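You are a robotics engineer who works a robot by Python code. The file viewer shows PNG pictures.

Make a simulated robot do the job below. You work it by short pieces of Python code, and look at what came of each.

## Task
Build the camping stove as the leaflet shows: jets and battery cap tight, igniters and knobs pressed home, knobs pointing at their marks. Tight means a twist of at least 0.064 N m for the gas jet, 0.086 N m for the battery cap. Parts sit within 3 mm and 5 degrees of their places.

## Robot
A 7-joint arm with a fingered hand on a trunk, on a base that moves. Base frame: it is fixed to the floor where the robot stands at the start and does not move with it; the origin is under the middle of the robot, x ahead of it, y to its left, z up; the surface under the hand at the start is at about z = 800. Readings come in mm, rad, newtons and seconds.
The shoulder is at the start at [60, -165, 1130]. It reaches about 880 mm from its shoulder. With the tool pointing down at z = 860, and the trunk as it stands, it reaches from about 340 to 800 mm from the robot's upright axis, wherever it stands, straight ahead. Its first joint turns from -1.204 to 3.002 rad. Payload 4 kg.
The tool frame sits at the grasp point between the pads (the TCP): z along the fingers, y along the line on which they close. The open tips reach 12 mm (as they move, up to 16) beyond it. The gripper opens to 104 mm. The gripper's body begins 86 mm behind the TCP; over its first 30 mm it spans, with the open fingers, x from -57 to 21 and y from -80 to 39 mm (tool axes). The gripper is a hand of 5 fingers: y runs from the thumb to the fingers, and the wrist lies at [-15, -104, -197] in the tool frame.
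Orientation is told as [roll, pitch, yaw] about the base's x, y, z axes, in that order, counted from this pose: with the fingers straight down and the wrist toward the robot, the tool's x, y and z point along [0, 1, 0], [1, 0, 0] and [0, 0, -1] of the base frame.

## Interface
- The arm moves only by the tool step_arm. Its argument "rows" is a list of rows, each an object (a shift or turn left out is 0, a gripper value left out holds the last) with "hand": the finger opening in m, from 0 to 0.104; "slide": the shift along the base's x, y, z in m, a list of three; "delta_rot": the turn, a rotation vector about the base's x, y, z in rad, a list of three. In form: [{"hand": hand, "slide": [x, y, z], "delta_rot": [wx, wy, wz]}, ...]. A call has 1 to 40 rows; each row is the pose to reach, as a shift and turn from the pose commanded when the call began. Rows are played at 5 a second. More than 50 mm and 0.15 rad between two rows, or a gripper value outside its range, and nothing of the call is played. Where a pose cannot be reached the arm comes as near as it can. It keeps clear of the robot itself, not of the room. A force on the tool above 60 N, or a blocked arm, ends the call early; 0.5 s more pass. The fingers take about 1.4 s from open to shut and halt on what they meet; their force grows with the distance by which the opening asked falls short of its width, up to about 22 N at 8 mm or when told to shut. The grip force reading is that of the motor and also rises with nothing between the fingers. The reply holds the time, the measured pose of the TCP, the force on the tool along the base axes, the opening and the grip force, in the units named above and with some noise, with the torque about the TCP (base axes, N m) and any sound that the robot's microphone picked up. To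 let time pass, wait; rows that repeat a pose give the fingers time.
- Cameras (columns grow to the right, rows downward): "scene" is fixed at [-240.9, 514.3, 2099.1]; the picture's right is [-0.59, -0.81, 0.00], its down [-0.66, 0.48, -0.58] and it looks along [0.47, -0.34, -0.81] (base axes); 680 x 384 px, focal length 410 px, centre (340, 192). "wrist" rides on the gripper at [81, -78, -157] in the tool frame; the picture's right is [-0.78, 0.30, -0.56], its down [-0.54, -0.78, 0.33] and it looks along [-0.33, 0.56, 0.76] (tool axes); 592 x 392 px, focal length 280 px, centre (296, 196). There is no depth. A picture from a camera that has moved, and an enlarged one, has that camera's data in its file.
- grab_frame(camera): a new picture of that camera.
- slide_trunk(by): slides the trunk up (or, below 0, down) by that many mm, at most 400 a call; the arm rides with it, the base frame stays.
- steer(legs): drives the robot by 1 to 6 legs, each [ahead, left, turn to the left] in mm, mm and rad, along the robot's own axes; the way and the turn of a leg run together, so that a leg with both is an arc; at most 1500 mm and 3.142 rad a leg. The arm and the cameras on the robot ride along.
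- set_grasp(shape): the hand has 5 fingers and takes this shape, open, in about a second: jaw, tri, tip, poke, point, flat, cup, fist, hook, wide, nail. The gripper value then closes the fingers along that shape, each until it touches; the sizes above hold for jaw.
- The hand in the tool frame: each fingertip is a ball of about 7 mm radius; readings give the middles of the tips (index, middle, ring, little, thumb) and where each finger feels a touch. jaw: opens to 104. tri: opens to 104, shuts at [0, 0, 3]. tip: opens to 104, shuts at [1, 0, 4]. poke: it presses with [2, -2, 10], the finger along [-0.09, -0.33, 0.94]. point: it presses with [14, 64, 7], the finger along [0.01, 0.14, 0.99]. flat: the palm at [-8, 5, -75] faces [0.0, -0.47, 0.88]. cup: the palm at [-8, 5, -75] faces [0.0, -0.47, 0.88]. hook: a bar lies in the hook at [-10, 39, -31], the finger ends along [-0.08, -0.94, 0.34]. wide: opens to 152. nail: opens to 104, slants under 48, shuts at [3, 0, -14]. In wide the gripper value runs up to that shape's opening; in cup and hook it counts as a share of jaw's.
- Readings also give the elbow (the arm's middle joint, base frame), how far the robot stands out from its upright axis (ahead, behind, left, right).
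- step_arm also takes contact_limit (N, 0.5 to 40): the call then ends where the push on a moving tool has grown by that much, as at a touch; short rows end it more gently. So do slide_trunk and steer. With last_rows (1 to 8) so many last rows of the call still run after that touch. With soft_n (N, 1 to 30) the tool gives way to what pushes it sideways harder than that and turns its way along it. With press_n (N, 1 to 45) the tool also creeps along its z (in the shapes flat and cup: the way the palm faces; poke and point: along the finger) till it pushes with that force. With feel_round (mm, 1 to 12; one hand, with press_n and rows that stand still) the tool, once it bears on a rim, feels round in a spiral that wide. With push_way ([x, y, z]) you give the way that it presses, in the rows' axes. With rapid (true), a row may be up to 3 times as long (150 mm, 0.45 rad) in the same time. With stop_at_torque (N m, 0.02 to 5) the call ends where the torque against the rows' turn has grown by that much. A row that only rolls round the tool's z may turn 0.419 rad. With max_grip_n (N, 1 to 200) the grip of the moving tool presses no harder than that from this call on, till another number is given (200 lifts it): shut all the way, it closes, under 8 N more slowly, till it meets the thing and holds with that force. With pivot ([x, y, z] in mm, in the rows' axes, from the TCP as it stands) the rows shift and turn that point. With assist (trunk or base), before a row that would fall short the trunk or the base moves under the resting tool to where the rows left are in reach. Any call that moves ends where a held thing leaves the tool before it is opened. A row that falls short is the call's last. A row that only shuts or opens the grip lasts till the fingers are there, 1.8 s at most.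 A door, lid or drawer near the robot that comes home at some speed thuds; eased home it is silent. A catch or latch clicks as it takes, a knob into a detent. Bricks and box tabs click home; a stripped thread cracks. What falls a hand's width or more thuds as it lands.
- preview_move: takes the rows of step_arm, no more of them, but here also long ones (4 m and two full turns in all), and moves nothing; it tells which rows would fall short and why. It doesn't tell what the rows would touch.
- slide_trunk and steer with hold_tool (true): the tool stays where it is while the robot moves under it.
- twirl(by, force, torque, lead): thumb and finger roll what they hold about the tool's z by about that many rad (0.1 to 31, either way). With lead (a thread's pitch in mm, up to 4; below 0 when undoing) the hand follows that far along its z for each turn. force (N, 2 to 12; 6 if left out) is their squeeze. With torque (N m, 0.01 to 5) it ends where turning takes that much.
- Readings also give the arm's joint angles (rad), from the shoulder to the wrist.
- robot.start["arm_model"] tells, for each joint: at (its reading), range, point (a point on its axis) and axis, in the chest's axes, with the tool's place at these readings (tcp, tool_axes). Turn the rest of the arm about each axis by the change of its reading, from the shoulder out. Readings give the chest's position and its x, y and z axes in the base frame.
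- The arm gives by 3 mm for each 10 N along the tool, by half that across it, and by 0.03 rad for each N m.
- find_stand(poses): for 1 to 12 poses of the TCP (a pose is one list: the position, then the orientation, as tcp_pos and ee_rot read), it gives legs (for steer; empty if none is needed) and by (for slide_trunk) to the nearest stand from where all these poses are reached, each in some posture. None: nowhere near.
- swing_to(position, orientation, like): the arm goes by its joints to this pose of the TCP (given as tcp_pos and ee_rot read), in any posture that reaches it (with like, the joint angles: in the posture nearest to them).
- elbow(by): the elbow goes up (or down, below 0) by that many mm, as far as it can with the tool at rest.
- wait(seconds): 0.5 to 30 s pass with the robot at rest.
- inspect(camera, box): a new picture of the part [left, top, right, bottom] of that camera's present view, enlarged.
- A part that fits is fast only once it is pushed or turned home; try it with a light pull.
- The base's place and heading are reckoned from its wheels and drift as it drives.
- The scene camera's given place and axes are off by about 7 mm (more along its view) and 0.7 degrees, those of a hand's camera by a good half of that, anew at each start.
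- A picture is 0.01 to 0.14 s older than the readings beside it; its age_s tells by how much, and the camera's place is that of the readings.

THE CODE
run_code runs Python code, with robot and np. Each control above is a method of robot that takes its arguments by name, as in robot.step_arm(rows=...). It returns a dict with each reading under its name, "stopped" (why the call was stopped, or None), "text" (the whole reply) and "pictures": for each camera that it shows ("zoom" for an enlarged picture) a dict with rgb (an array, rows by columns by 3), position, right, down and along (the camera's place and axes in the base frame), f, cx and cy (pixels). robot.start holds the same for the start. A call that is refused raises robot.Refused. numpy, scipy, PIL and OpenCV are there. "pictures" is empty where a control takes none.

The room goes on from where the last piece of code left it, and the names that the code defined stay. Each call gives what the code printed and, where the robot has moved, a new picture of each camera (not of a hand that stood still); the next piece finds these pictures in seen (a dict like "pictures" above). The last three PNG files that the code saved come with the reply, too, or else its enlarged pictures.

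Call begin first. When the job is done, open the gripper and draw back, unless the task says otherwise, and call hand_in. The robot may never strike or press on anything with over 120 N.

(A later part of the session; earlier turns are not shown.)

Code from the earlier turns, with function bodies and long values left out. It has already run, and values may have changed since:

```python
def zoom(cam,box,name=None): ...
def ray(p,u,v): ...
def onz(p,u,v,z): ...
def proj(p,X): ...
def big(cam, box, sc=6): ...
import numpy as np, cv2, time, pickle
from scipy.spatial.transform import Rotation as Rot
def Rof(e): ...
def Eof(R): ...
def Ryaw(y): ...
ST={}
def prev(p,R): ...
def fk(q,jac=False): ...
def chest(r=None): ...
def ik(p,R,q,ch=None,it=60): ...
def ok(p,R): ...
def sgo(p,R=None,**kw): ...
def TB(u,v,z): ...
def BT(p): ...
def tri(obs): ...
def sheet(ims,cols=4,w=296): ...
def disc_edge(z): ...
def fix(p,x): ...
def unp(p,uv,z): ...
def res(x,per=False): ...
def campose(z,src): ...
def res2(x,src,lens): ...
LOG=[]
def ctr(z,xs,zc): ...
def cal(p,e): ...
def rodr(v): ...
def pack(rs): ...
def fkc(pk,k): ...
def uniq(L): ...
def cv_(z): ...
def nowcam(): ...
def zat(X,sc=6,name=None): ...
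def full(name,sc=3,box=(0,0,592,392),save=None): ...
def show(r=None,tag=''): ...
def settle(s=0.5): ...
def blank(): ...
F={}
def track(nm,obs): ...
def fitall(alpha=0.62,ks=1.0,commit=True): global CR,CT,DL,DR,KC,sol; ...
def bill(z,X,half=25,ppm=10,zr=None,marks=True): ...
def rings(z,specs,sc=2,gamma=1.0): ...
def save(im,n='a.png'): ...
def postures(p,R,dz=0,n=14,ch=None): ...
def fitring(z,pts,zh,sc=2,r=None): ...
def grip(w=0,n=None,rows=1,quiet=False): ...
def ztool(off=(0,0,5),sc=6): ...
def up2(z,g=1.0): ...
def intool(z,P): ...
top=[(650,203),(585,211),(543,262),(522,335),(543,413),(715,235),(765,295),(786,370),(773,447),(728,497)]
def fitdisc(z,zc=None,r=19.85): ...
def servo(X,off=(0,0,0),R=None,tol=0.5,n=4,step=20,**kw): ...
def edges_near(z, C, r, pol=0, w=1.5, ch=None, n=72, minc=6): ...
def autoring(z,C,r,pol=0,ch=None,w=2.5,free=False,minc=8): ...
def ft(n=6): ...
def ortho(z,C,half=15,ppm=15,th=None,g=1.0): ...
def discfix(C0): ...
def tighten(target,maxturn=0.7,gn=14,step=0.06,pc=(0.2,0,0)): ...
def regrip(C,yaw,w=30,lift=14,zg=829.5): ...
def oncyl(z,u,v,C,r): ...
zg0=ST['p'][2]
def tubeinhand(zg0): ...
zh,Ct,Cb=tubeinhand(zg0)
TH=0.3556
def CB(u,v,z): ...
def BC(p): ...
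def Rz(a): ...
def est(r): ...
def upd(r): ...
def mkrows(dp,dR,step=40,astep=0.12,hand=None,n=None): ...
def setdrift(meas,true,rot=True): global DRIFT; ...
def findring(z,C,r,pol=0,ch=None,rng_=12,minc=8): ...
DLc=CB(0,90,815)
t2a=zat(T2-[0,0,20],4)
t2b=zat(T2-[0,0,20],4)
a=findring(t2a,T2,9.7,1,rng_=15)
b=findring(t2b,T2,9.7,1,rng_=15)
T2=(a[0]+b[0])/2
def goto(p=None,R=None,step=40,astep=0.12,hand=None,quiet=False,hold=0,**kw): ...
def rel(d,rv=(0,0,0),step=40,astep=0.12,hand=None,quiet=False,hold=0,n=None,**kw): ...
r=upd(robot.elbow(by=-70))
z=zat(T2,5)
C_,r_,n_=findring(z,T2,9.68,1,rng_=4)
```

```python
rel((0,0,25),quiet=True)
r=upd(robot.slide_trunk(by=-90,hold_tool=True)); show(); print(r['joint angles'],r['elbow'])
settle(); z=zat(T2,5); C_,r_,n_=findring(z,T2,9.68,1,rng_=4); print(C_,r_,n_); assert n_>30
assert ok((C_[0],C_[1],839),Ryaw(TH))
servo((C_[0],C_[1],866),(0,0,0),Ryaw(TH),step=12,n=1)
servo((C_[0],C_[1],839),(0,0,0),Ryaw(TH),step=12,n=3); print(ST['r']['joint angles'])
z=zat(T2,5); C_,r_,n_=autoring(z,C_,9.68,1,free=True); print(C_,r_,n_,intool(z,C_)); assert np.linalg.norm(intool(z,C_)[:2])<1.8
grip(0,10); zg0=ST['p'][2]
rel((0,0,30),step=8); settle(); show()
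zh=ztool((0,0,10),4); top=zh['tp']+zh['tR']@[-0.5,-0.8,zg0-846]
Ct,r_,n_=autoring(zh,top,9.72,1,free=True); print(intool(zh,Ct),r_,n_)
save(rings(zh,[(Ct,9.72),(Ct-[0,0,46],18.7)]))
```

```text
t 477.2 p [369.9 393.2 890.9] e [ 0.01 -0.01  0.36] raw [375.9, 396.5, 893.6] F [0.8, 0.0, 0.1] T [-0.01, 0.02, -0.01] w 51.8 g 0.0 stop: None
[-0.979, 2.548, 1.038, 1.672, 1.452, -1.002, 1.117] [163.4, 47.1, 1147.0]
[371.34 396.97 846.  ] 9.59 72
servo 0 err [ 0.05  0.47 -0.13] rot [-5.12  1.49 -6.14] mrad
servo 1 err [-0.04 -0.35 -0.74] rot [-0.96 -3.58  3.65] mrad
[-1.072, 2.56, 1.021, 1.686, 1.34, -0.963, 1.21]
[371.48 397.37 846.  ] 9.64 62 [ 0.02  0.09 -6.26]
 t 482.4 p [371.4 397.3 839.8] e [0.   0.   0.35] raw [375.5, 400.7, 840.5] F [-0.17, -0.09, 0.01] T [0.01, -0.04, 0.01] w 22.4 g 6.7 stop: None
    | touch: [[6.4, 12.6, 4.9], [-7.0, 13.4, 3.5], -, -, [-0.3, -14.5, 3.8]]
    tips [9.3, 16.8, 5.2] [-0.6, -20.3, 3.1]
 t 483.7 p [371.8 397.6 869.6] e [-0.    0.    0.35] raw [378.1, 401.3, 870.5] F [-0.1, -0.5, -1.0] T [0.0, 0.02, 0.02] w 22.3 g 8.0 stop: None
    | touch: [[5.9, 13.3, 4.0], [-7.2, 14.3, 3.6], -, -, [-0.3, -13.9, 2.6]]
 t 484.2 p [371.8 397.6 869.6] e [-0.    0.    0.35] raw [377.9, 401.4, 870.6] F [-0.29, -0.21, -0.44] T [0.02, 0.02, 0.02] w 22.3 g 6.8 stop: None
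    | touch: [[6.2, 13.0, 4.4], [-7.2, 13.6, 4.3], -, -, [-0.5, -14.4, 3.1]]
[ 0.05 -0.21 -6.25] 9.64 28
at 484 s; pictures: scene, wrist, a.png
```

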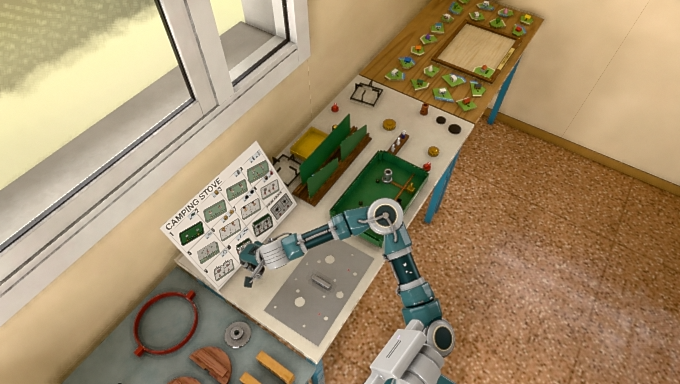

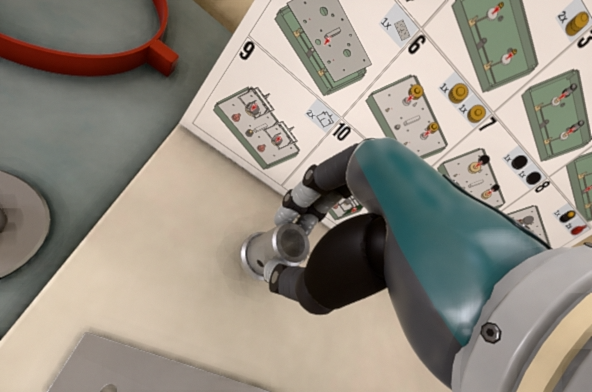

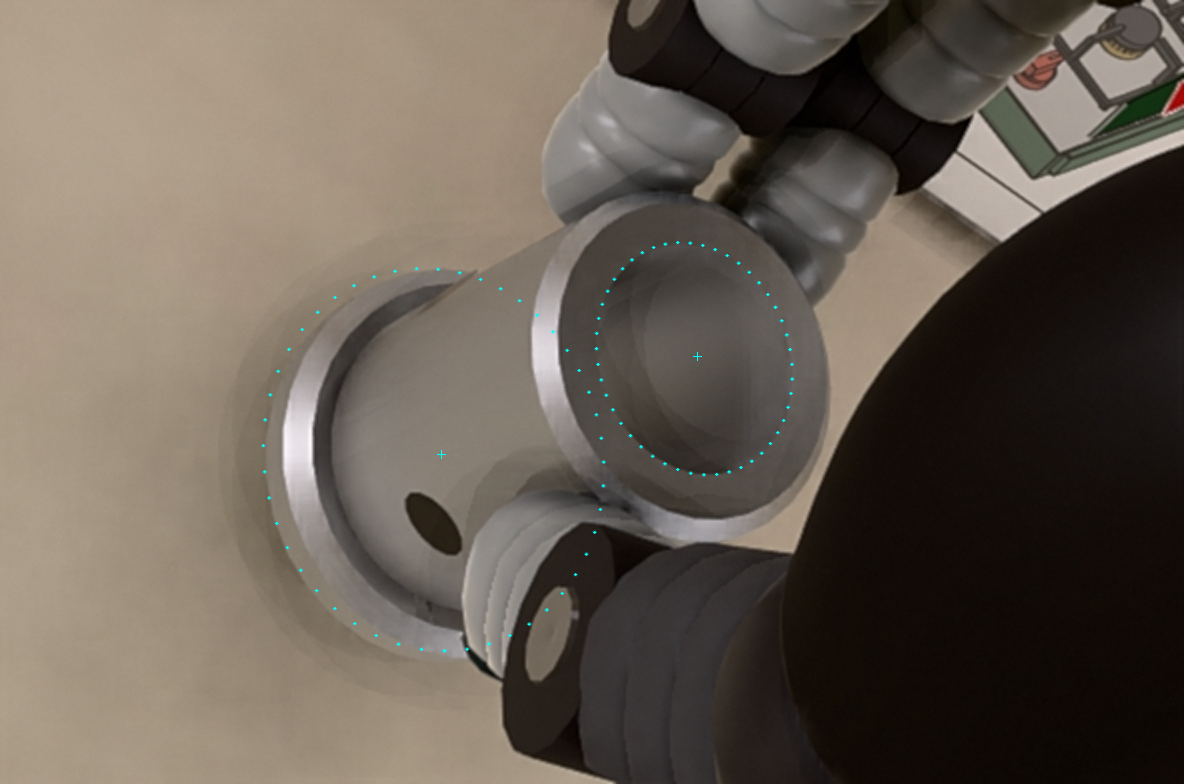

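```python
TO=np.array([-0.1,-0.3,39.8])
sgo((372,397,940),quiet=True)
sgo(CB(20,420,940),Ryaw(0.8),quiet=True)
r=upd(robot.steer(legs=[[0,-330,0]])); show(); print(r['robot x, y, heading'],r['joint angles'],BC(ST['p']))
sgo(DLc+[0,0,100],Ryaw(0.806),quiet=True); settle()
zd=zat(DLc+[0,0,10],4); a=findring(zd,DLc,19.9,-1,(1,0,0),rng_=16); print(a)
save(rings(zd,[(a[0],19.9),(zd['tp']+zd['tR']@TO,18.7,(255,0,0))]))
```

```text
t 488.9 p [402.5 -41.3 939.2] e [-0.  -0.   0.8] raw [404.2, -38.3, 940.2] F [0.4, 0.4, -1.0] T [-0.02, -0.03, 0.02] w 22.5 g 9.9 stop: None
    | touch: [[6.3, 12.0, 4.6], [-8.2, 13.1, 4.3], -, -, [0.2, -14.4, 3.1]]
[-125.0, -43.9, 0.352] [-0.801, 2.039, 1.119, 2.011, 1.698, -1.065, 0.457] [ 24.35  89.03 939.16]
(array([379.01, -45.79, 815.  ]), np.float64(20.06), 56)
at 490 s; pictures: scene, wrist, a.png
```

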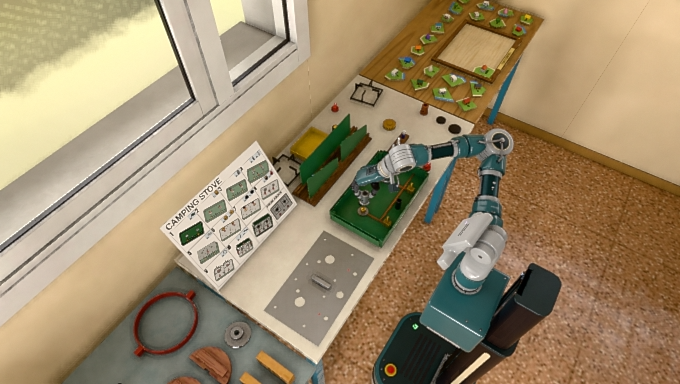

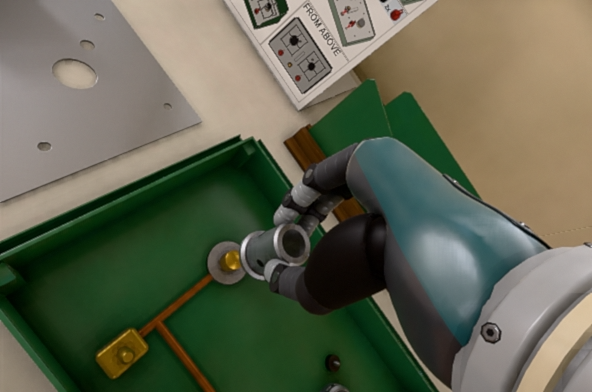

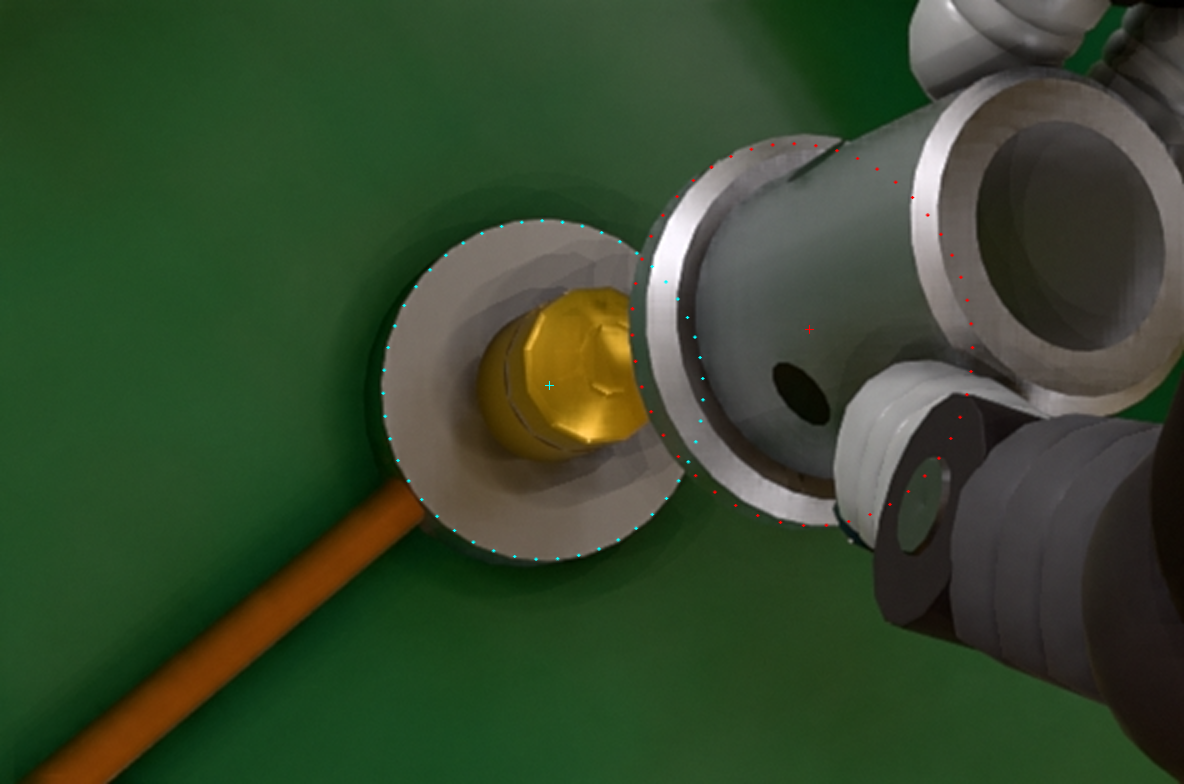

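```python
setdrift([a[0]],[DLc])
servo(DLc+[0,0,28],TO,Ryaw(0.806),n=3)
zd=zat(DLc+[0,0,10],4); b=findring(zd,DLc,19.9,-1,(1,0,0),rng_=4); print(b, 'tube',ST['p']+ST['R']@TO)
d=b[0]-(ST['p']+ST['R']@TO); print(d); assert np.linalg.norm(d[:2])<2.5
rel((d[0],d[1],-6),quiet=True); settle()
r=rel((0,0,-26),step=1.0,contact_limit=2.5); settle(); show(); print('tube',ST['p']+ST['R']@TO)
zd=zat(DLc+[0,0,20],4); save(rings(zd,[(DLc,19.9),(zd['tp']+zd['tR']@TO,18.7,(255,0,0))]))
```

```text
drift [-4.72 -6.53 -4.34] res [0. 0.]
servo 2 err [ 0.27 -0.23 -0.4 ] rot [-1.47  5.05 -0.68] mrad
(array([378.32, -48.74, 815.  ]), np.float64(20.02), 45) tube [379.1  -48.61 843.4 ]
[ -0.78  -0.13 -28.4 ]
 t 500.3 p [378.9 -48.8 856.7] e [-0.  -0.   0.8] raw [380.5, -42.6, 856.1] F [-1.2, -0.5, 1.2] T [-0.01, 0.01, -0.03] w 20.3 g 9.6 stop: stopped in row 23: the force on the tool changed by as much as was asked; the commanded pose now lies on the row's line, as far along as the tool got
    | touch: [[7.0, 12.7, 4.6], [-7.5, 13.3, 4.0], -, -, [-1.1, -15.5, 2.9]]
    | stopped in row 23: the force on the tool changed by as much as was asked; the commanded pose now lies on the row's line, as far along as the tool got
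 t 500.8 p [378.8 -48.  856.4] e [-0.   -0.01  0.81] raw [380.1, -42.1, 855.8] F [-1.07, 0.02, 0.45] T [-0.04, 0.04, 0.01] w 20.3 g 9.5 stop: None
    | touch: [[7.0, 11.3, 3.8], [-6.7, 13.0, 4.0], -, -, [-0.9, -15.0, 3.6]]
tube [378.95 -48.28 816.59]
at 501 s; pictures: scene, wrist, a.png
```

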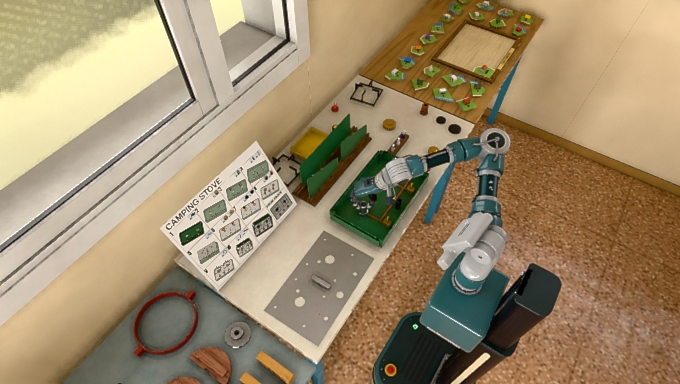

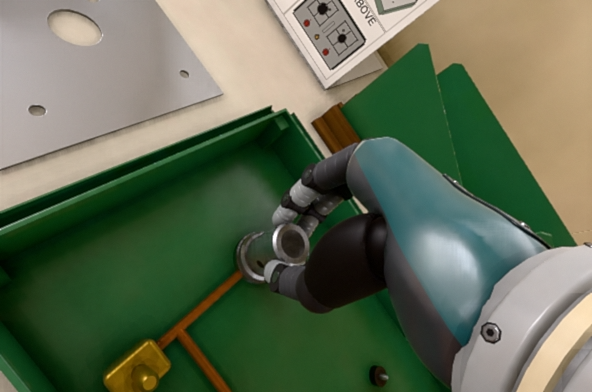

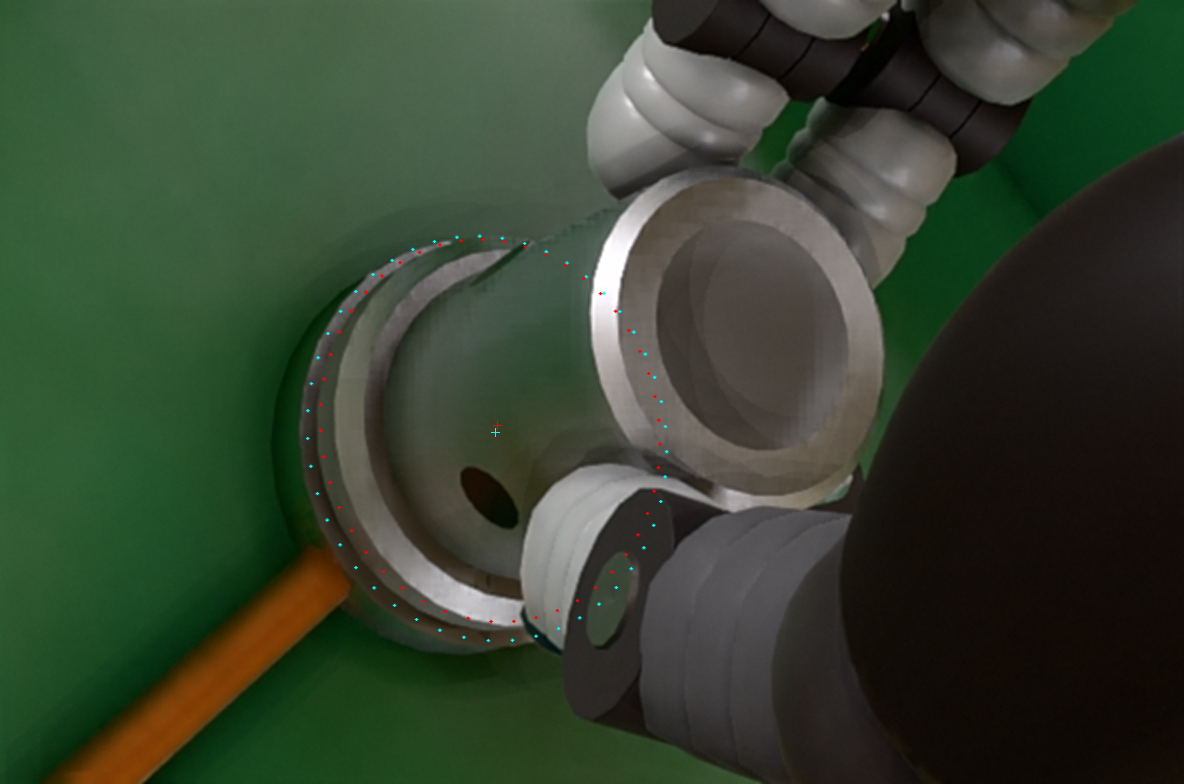

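```python
grip(52,quiet=True); settle(); rel((0,0,35),step=12,quiet=True)
sgo(CB(10,30,950),Ryaw(TH),quiet=True)
r=upd(robot.set_grasp(shape='tip'))
r=upd(robot.steer(legs=[[0,-190,0]])); show(); print(r['robot x, y, heading'],r['joint angles'],BC(ST['p']))
sgo(CB(0,-60,950),Ryaw(TH),quiet=True,hand=40); settle()
TTL=CB(0,90,862.3); TTR=CB(0,-90,862.3)
def relocate(feats,rot=True,rng_=12,sc=4,png=True):
    m=[];t=[];ims=[]
    for C,r,pol,ch in feats:
        z=zat(C,sc)
        if z is None: print('not in view'); continue
        a=findring(z,C,r,pol,ch,rng_=rng_); print(a); ims.append(rings(z,[(a[0],a[1])],1))
        if a[2]>=30: m.append(a[0]); t.append(C)
    if png and ims: save(np.hstack(ims),'c.png')
    if m: setdrift(m,t,rot)
relocate([(TTL,14.9,0,None),(TTR,14.9,0,None)][:0]+[(TTL,9.7,1,None),(TTR,9.7,1,None)])
```

```text
t 507.9 p [ 468.8 -280.8  950.2] e [0.   0.   0.35] raw [476.2, -276.2, 950.2] F [0.2, -0.9, -0.6] T [0.03, 0.02, 0.03] w 93.7 g 0.2 stop: None
[-65.6, -222.8, 0.35] [-0.593, 1.998, 0.951, 2.082, 1.536, -1.227, 0.899] [   3.06 -158.64  950.21]
(array([372.07, -48.13, 862.3 ]), np.float64(9.68), 72)
(array([ 434.48, -216.34,  862.3 ]), np.float64(9.68), 43)
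drift [ 2.71 -7.49 -4.02] res [ 0.1  -0.28 -0.1   0.28]
at 511 s; pictures: scene, wrist, c.png
```

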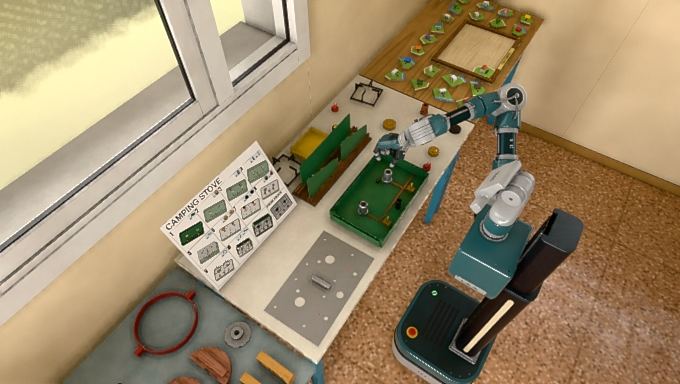

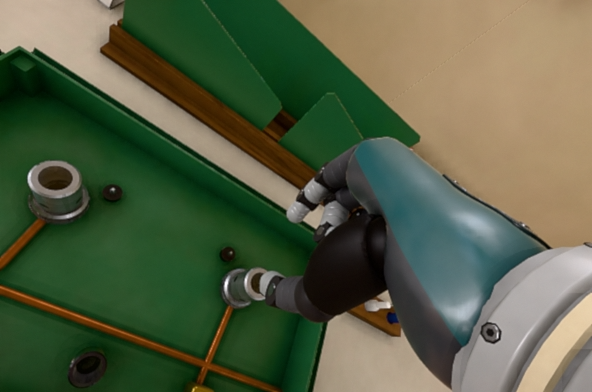

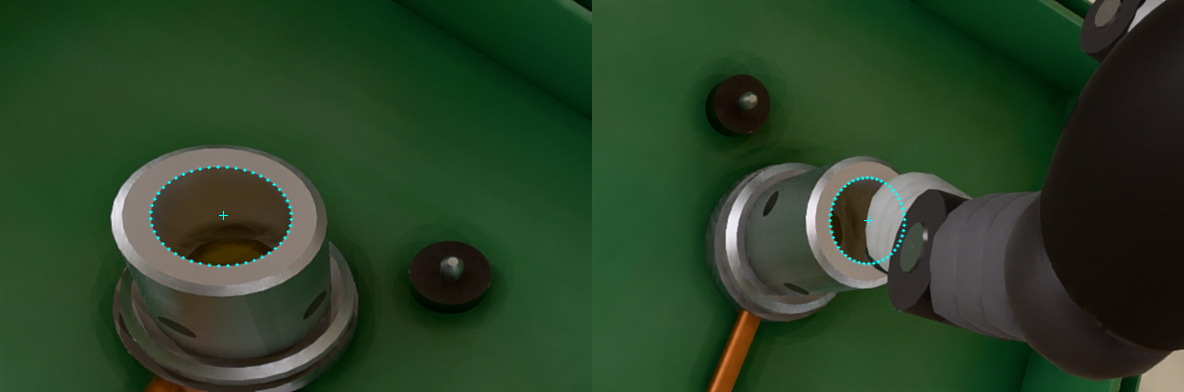

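```python
IG1=F['ign1'].copy(); IG2=F['ign2'].copy(); BAT=F['batt'].copy()
sgo(TB(330,-560,930),Ryaw(TH+0.4),quiet=True); sgo(TB(320,-570,890),Ryaw(TH+0.4),quiet=True); settle()
va=[zat(X-[0,0,22],5) for X in (IG1,IG2,BAT)]
sgo(TB(390,-540,930),Ryaw(TH-0.8),quiet=True); sgo(TB(380,-450,910),Ryaw(TH-0.8),quiet=True); settle()
vb=[zat(X-[0,0,22],5) for X in (IG1,IG2,BAT)]
save(np.hstack([bill(z,X,18,12,(795,868))[0] for z,X in zip(va,(IG1,IG2,BAT))]),'a.png')
save(np.hstack([bill(z,X,18,12,(795,868))[0] for z,X in zip(vb,(IG1,IG2,BAT))]),'b.png')
save(np.vstack([np.hstack([z['rgb'] for z in va]),np.hstack([z['rgb'] for z in vb])]),'c.png')
```

```text
at 518 s; pictures: scene, wrist, a.png, b.png, c.png
```

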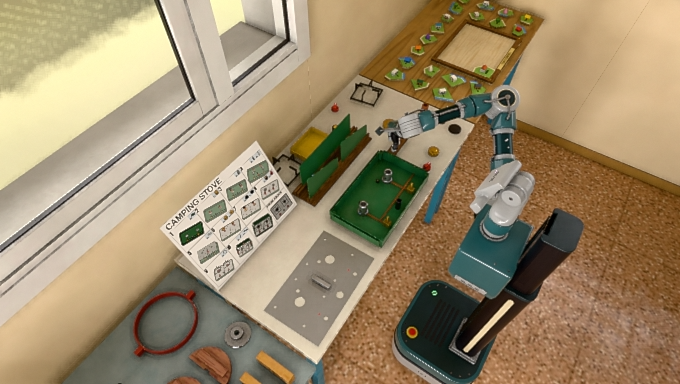

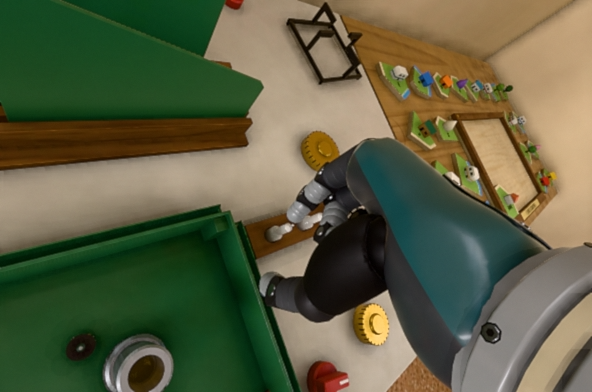

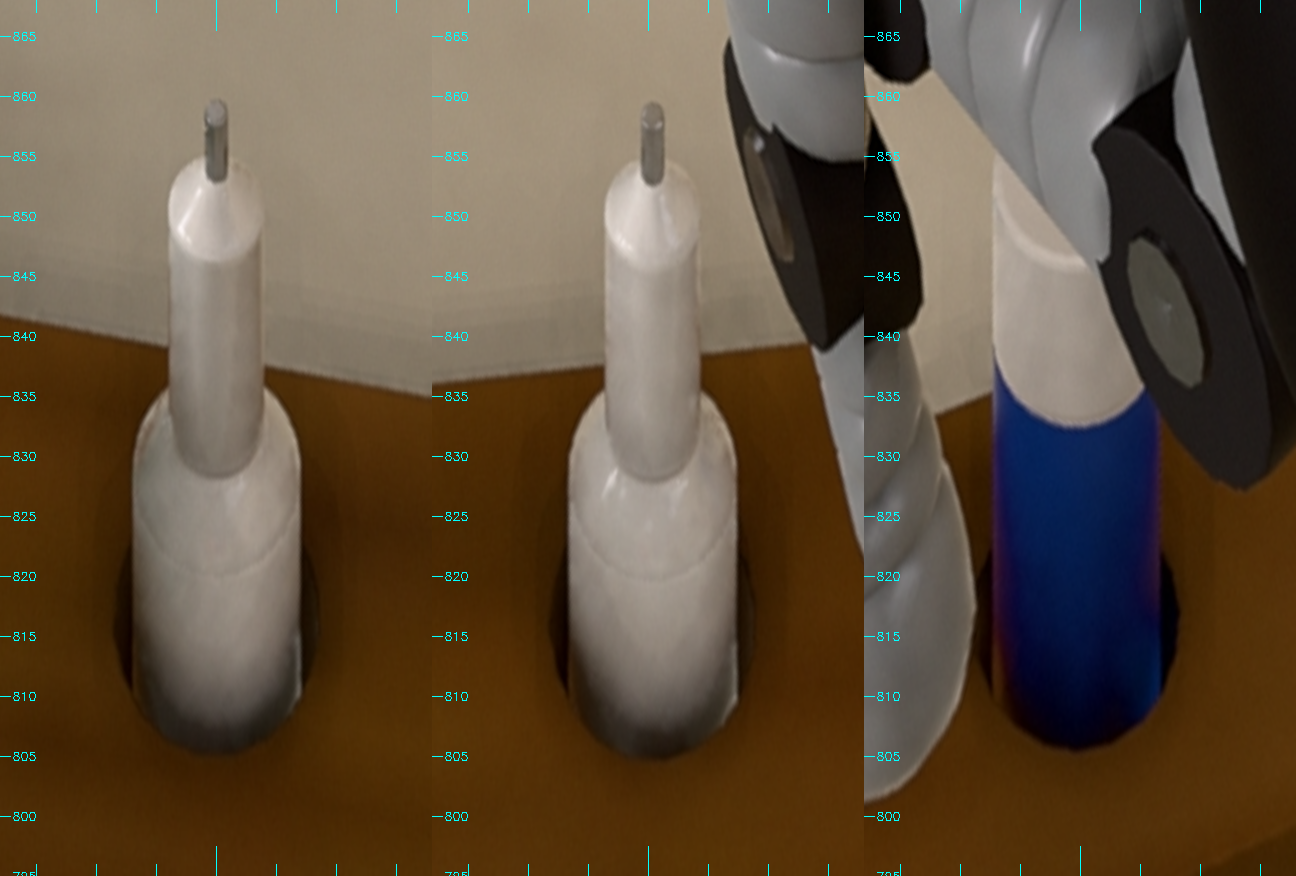

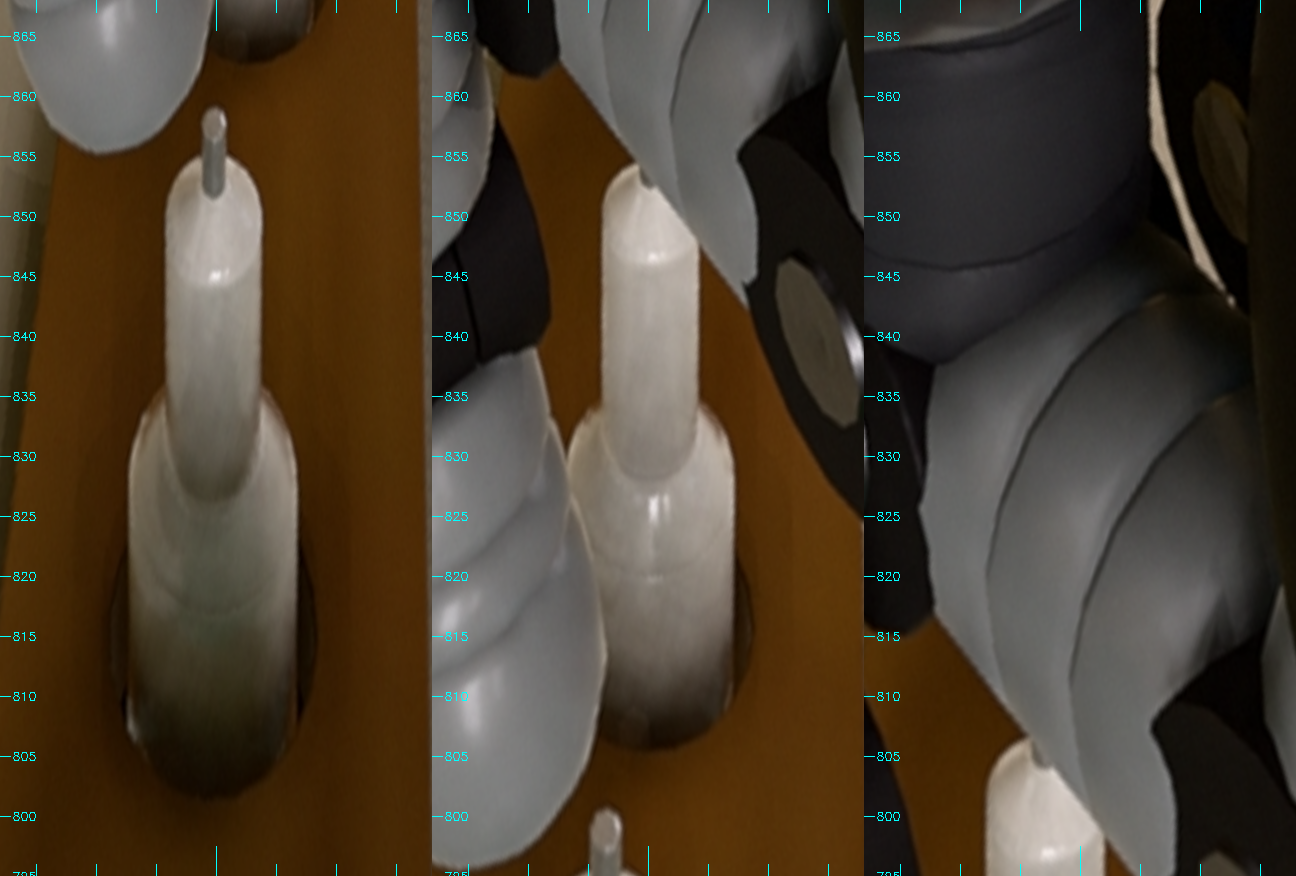

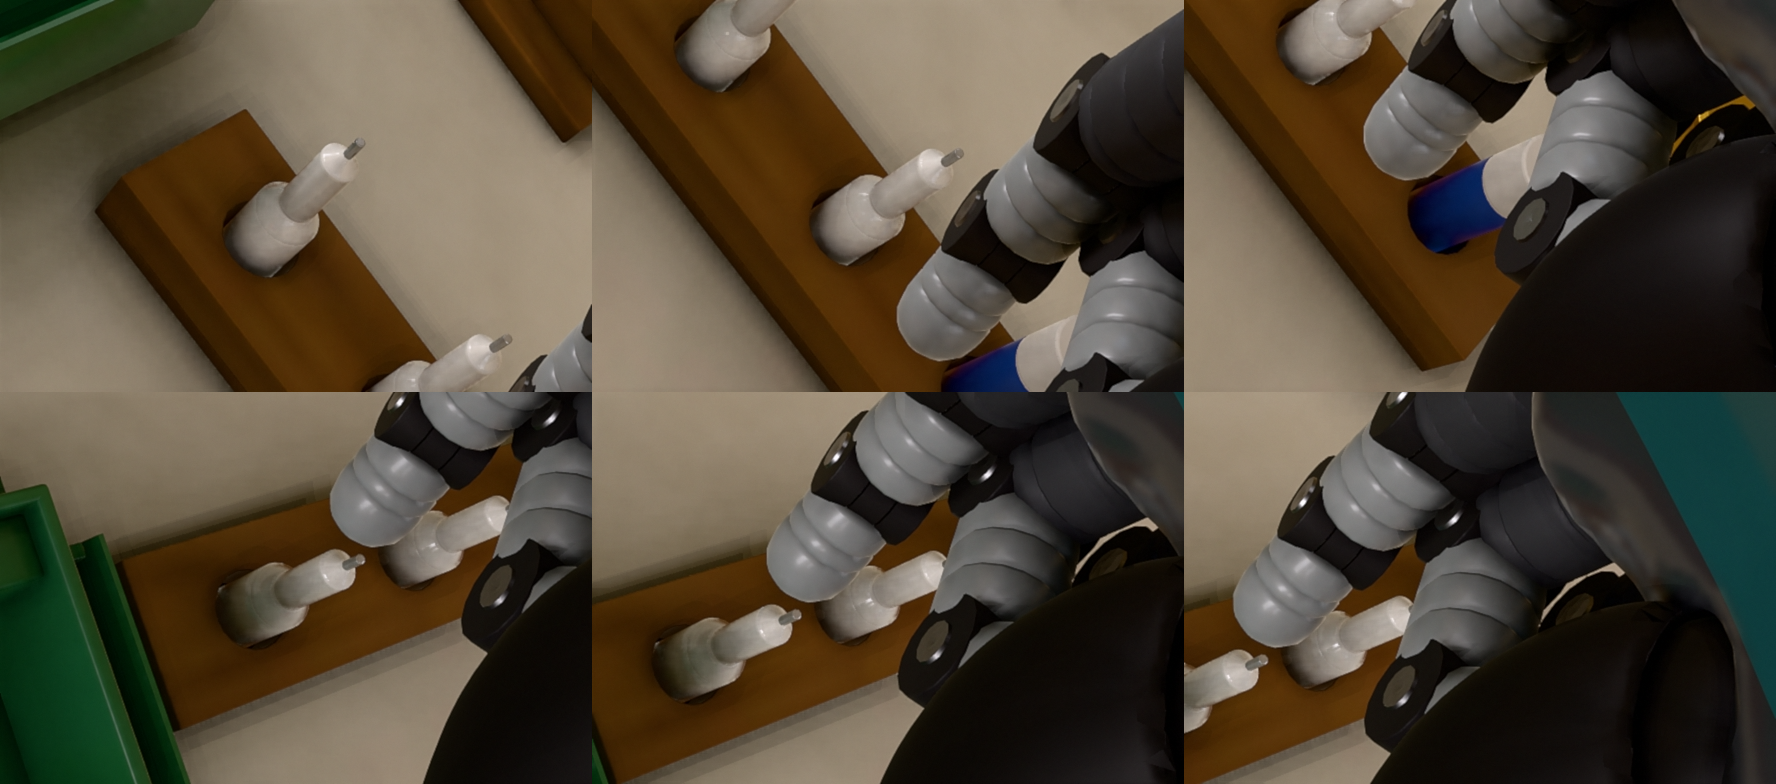

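```python
def toolpt(u,v,x,f=280.5):
    d=CR@np.array([(u-296)/f,(v-196)/f,1]); return CT+d*(x-CT[0])/d[0]
g=robot.grab_frame(camera='wrist')['pictures']['wrist']
z=zoom('wrist',[270,160,388,238]); save(up2(z)); print(z['f'],z['cx'],z['cy'],ST['r']['fingertips'])
zf=z
```

```text
1407.0 130.4 180.9 [[0.7, 26.7, 3.2], [-8.9, -3.7, -46.7], [-25.0, -7.0, -54.7], [-36.6, -8.6, -61.3], [0.3, -28.0, 2.7]]
at 518 s; pictures: a.png
```

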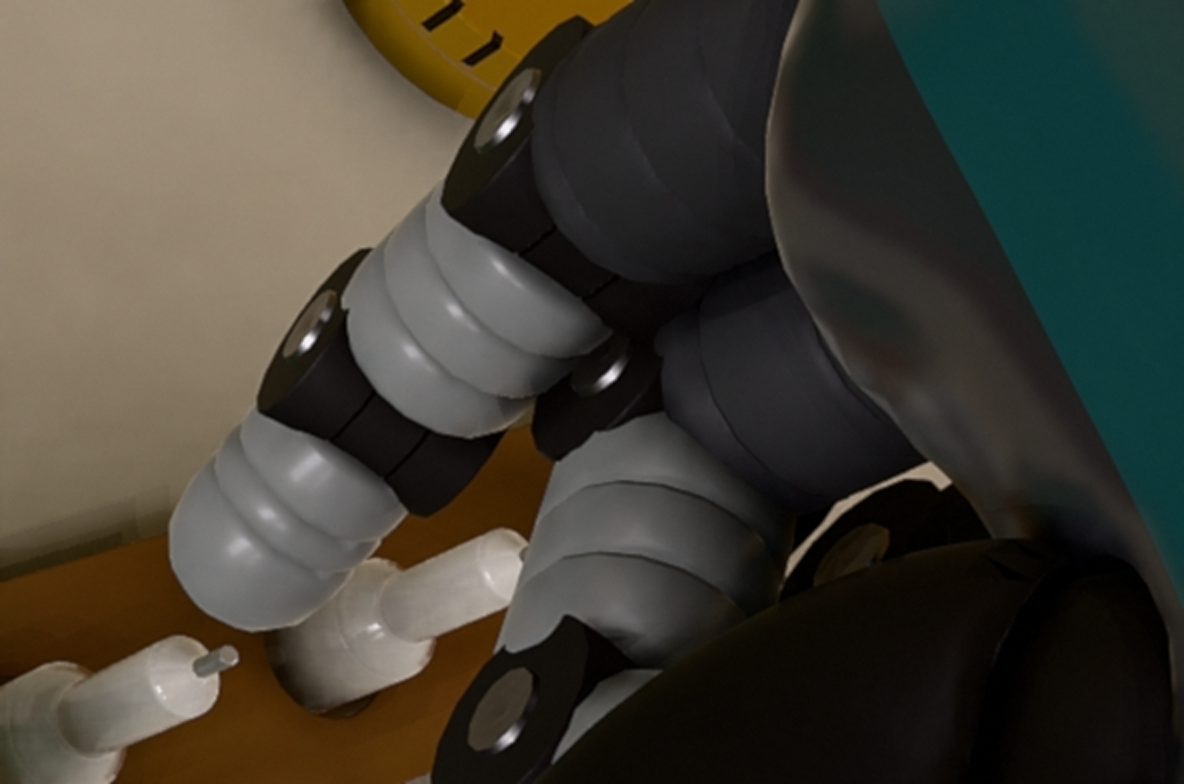

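```python
def tp_(z,u,v,x):
    d=CR@np.array([(u/2-z['cx'])/z['f'],(v/2-z['cy'])/z['f'],1]); return CT+d*(x-CT[0])/d[0]
for nm,uv,xs_ in [('midPIP',(603,362),(-3,-1,1)),('midDIP',(502,711),(-3,-1,1)),('ringPIP',(855,560),(-20,-17)),('idxDIP',(309,324),(8,10)),('idxPIP',(508,108),(9,12)),('idxtip',(255,545),(0.7,))]:
    print(nm,[tp_(zf,*uv,x).round(1) for x in xs_])
```

```text
midPIP [array([ -3. ,  31.4, -29.9]), array([ -1. ,  28.6, -33.1]), array([  1. ,  25.9, -36.3])]
midDIP [array([ -3. ,   4.1, -29.7]), array([ -1. ,   2. , -32.9]), array([  1. ,  -0.1, -36.1])]
ringPIP [array([-20. ,  22.8, -38.5]), array([-17. ,  19.7, -42.2])]
idxDIP [array([ 8. , 37.1, -7.7]), array([ 10. ,  33.7, -12.1])]
idxPIP [array([  9. ,  46.1, -28.5]), array([ 12. ,  40.6, -34.2])]
idxtip [array([ 0.7, 26.1,  3.9])]
at 518 s; pictures: none, as the robot has not moved
```

```python
X,e=tri([(va[0],360,142),(vb[0],360,559-392)]); print(X,e,IG1)
IG1n=X.copy()
sgo((X[0],X[1],910),Ryaw(TH),quiet=True,hand=30); settle()
servo((X[0],X[1],880),(0.3,0,0),Ryaw(TH),n=2)
z1=zat(X-[0,0,15],6)
servo((X[0],X[1],842.5),(0.3,0,0),Ryaw(TH),step=10,n=3); show()
z=zat(X-[0,0,15],6)
def ignrings(Xt): return [(Xt,1),(Xt-[0,0,8.1],4),(Xt-[0,0,25.5],4),(Xt-[0,0,30.2],7)]
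save(rings(z1,ignrings(X)),'b.png'); save(rings(z,ignrings(X)))
```

```text
[ 543.27 -331.29  858.03] [0.14 0.14] [ 543.08 -331.64  856.66]
servo 1 err [-0.47  0.27  1.25] rot [ 2.02 -3.71 -0.22] mrad
servo 2 err [ 0.52 -0.54  0.25] rot [-0.7  -1.76 -2.3 ] mrad
 t 526.9 p [ 542.9 -331.   842.3] e [0.   0.   0.36] raw [544.0, -326.3, 843.0] F [-0.19, 0.17, 0.26] T [0.0, 0.01, 0.0] w 28.2 g 0.0 stop: None
at 527 s; pictures: scene, wrist, b.png, a.png
```

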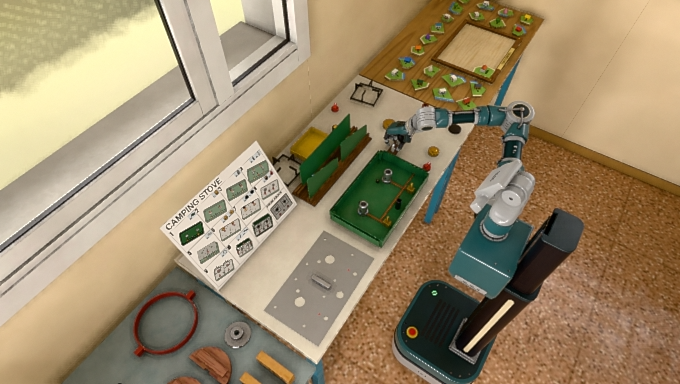

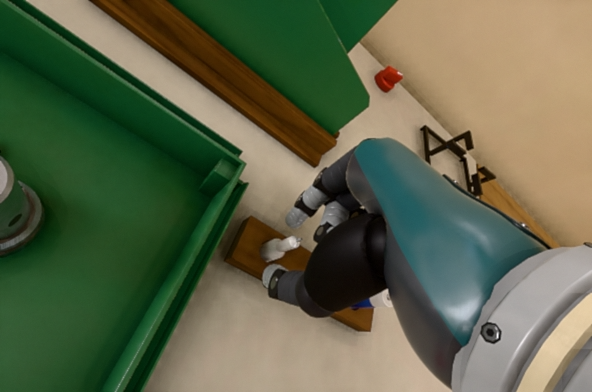

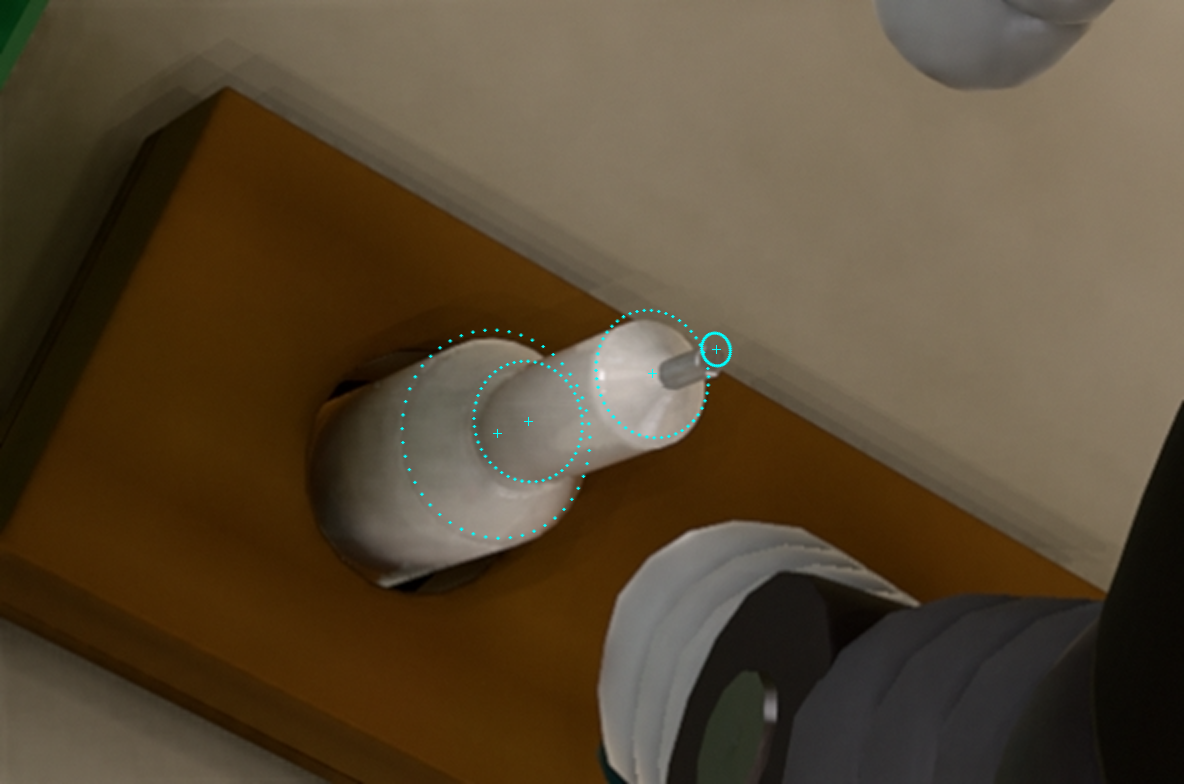

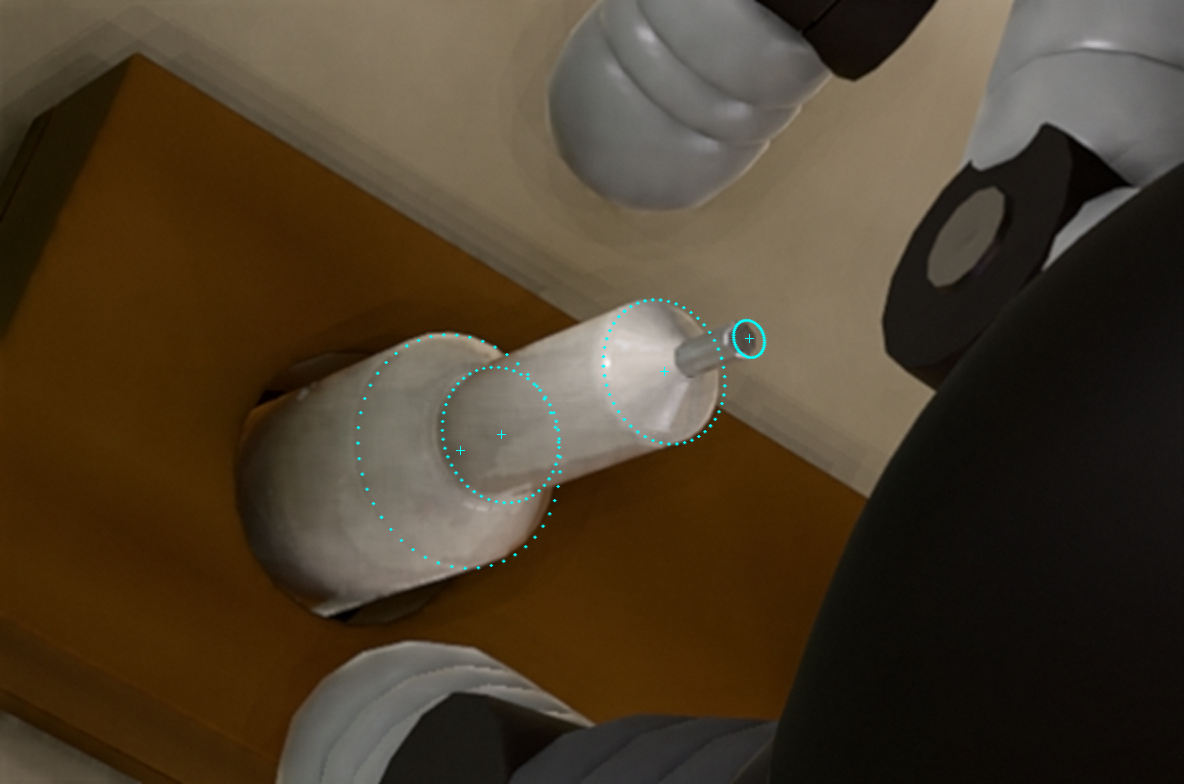

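```python
print(intool(z,X))
grip(0,10); zg0=ST['p'][2]; settle(); zg=zat(X-[0,0,15],6)
rel((0,0,32),step=5); settle(); show()
zh=ztool((0,0,12),5); Xt=zh['tp']+zh['tR']@intool(z,X)
save(rings(zg,ignrings(X)),'b.png'); save(rings(zh,ignrings(Xt)+[(Xt-[0,0,55],7,(255,0,0))]))
```

```text
[ -0.37   0.27 -15.77]
 t 528.6 p [ 543.6 -331.3  842.4] e [0.   0.   0.36] raw [544.3, -326.0, 842.2] F [-0.15, 0.13, 0.14] T [0.02, 0.0, 0.02] w 4.3 g 10.2 stop: None
    | touch: [[0.3, 2.0, 4.3], -, -, -, [0.0, -5.6, 2.9]]
    tips [0.6, 6.6, 3.9] [-0.1, -11.5, 2.3]
 t 531.0 p [ 543.2 -331.4  874.5] e [0.   0.   0.35] raw [543.1, -326.3, 873.9] F [0.7, 0.3, 0.4] T [-0.02, -0.01, 0.01] w 3.6 g 9.7 stop: None
    | touch: [[0.7, 2.0, 3.6], -, -, -, [0.1, -5.2, 2.6]]
 t 531.5 p [ 543.  -331.8  873.6] e [0.   0.   0.35] raw [543.0, -326.2, 873.9] F [-0.25, -0.28, 0.48] T [-0.02, -0.03, -0.06] w 3.6 g 9.8 stop: None
    | touch: [[1.7, 3.5, 3.9], -, -, -, [-0.9, -4.7, 3.2]]
at 531 s; pictures: scene, wrist, b.png, a.png
```

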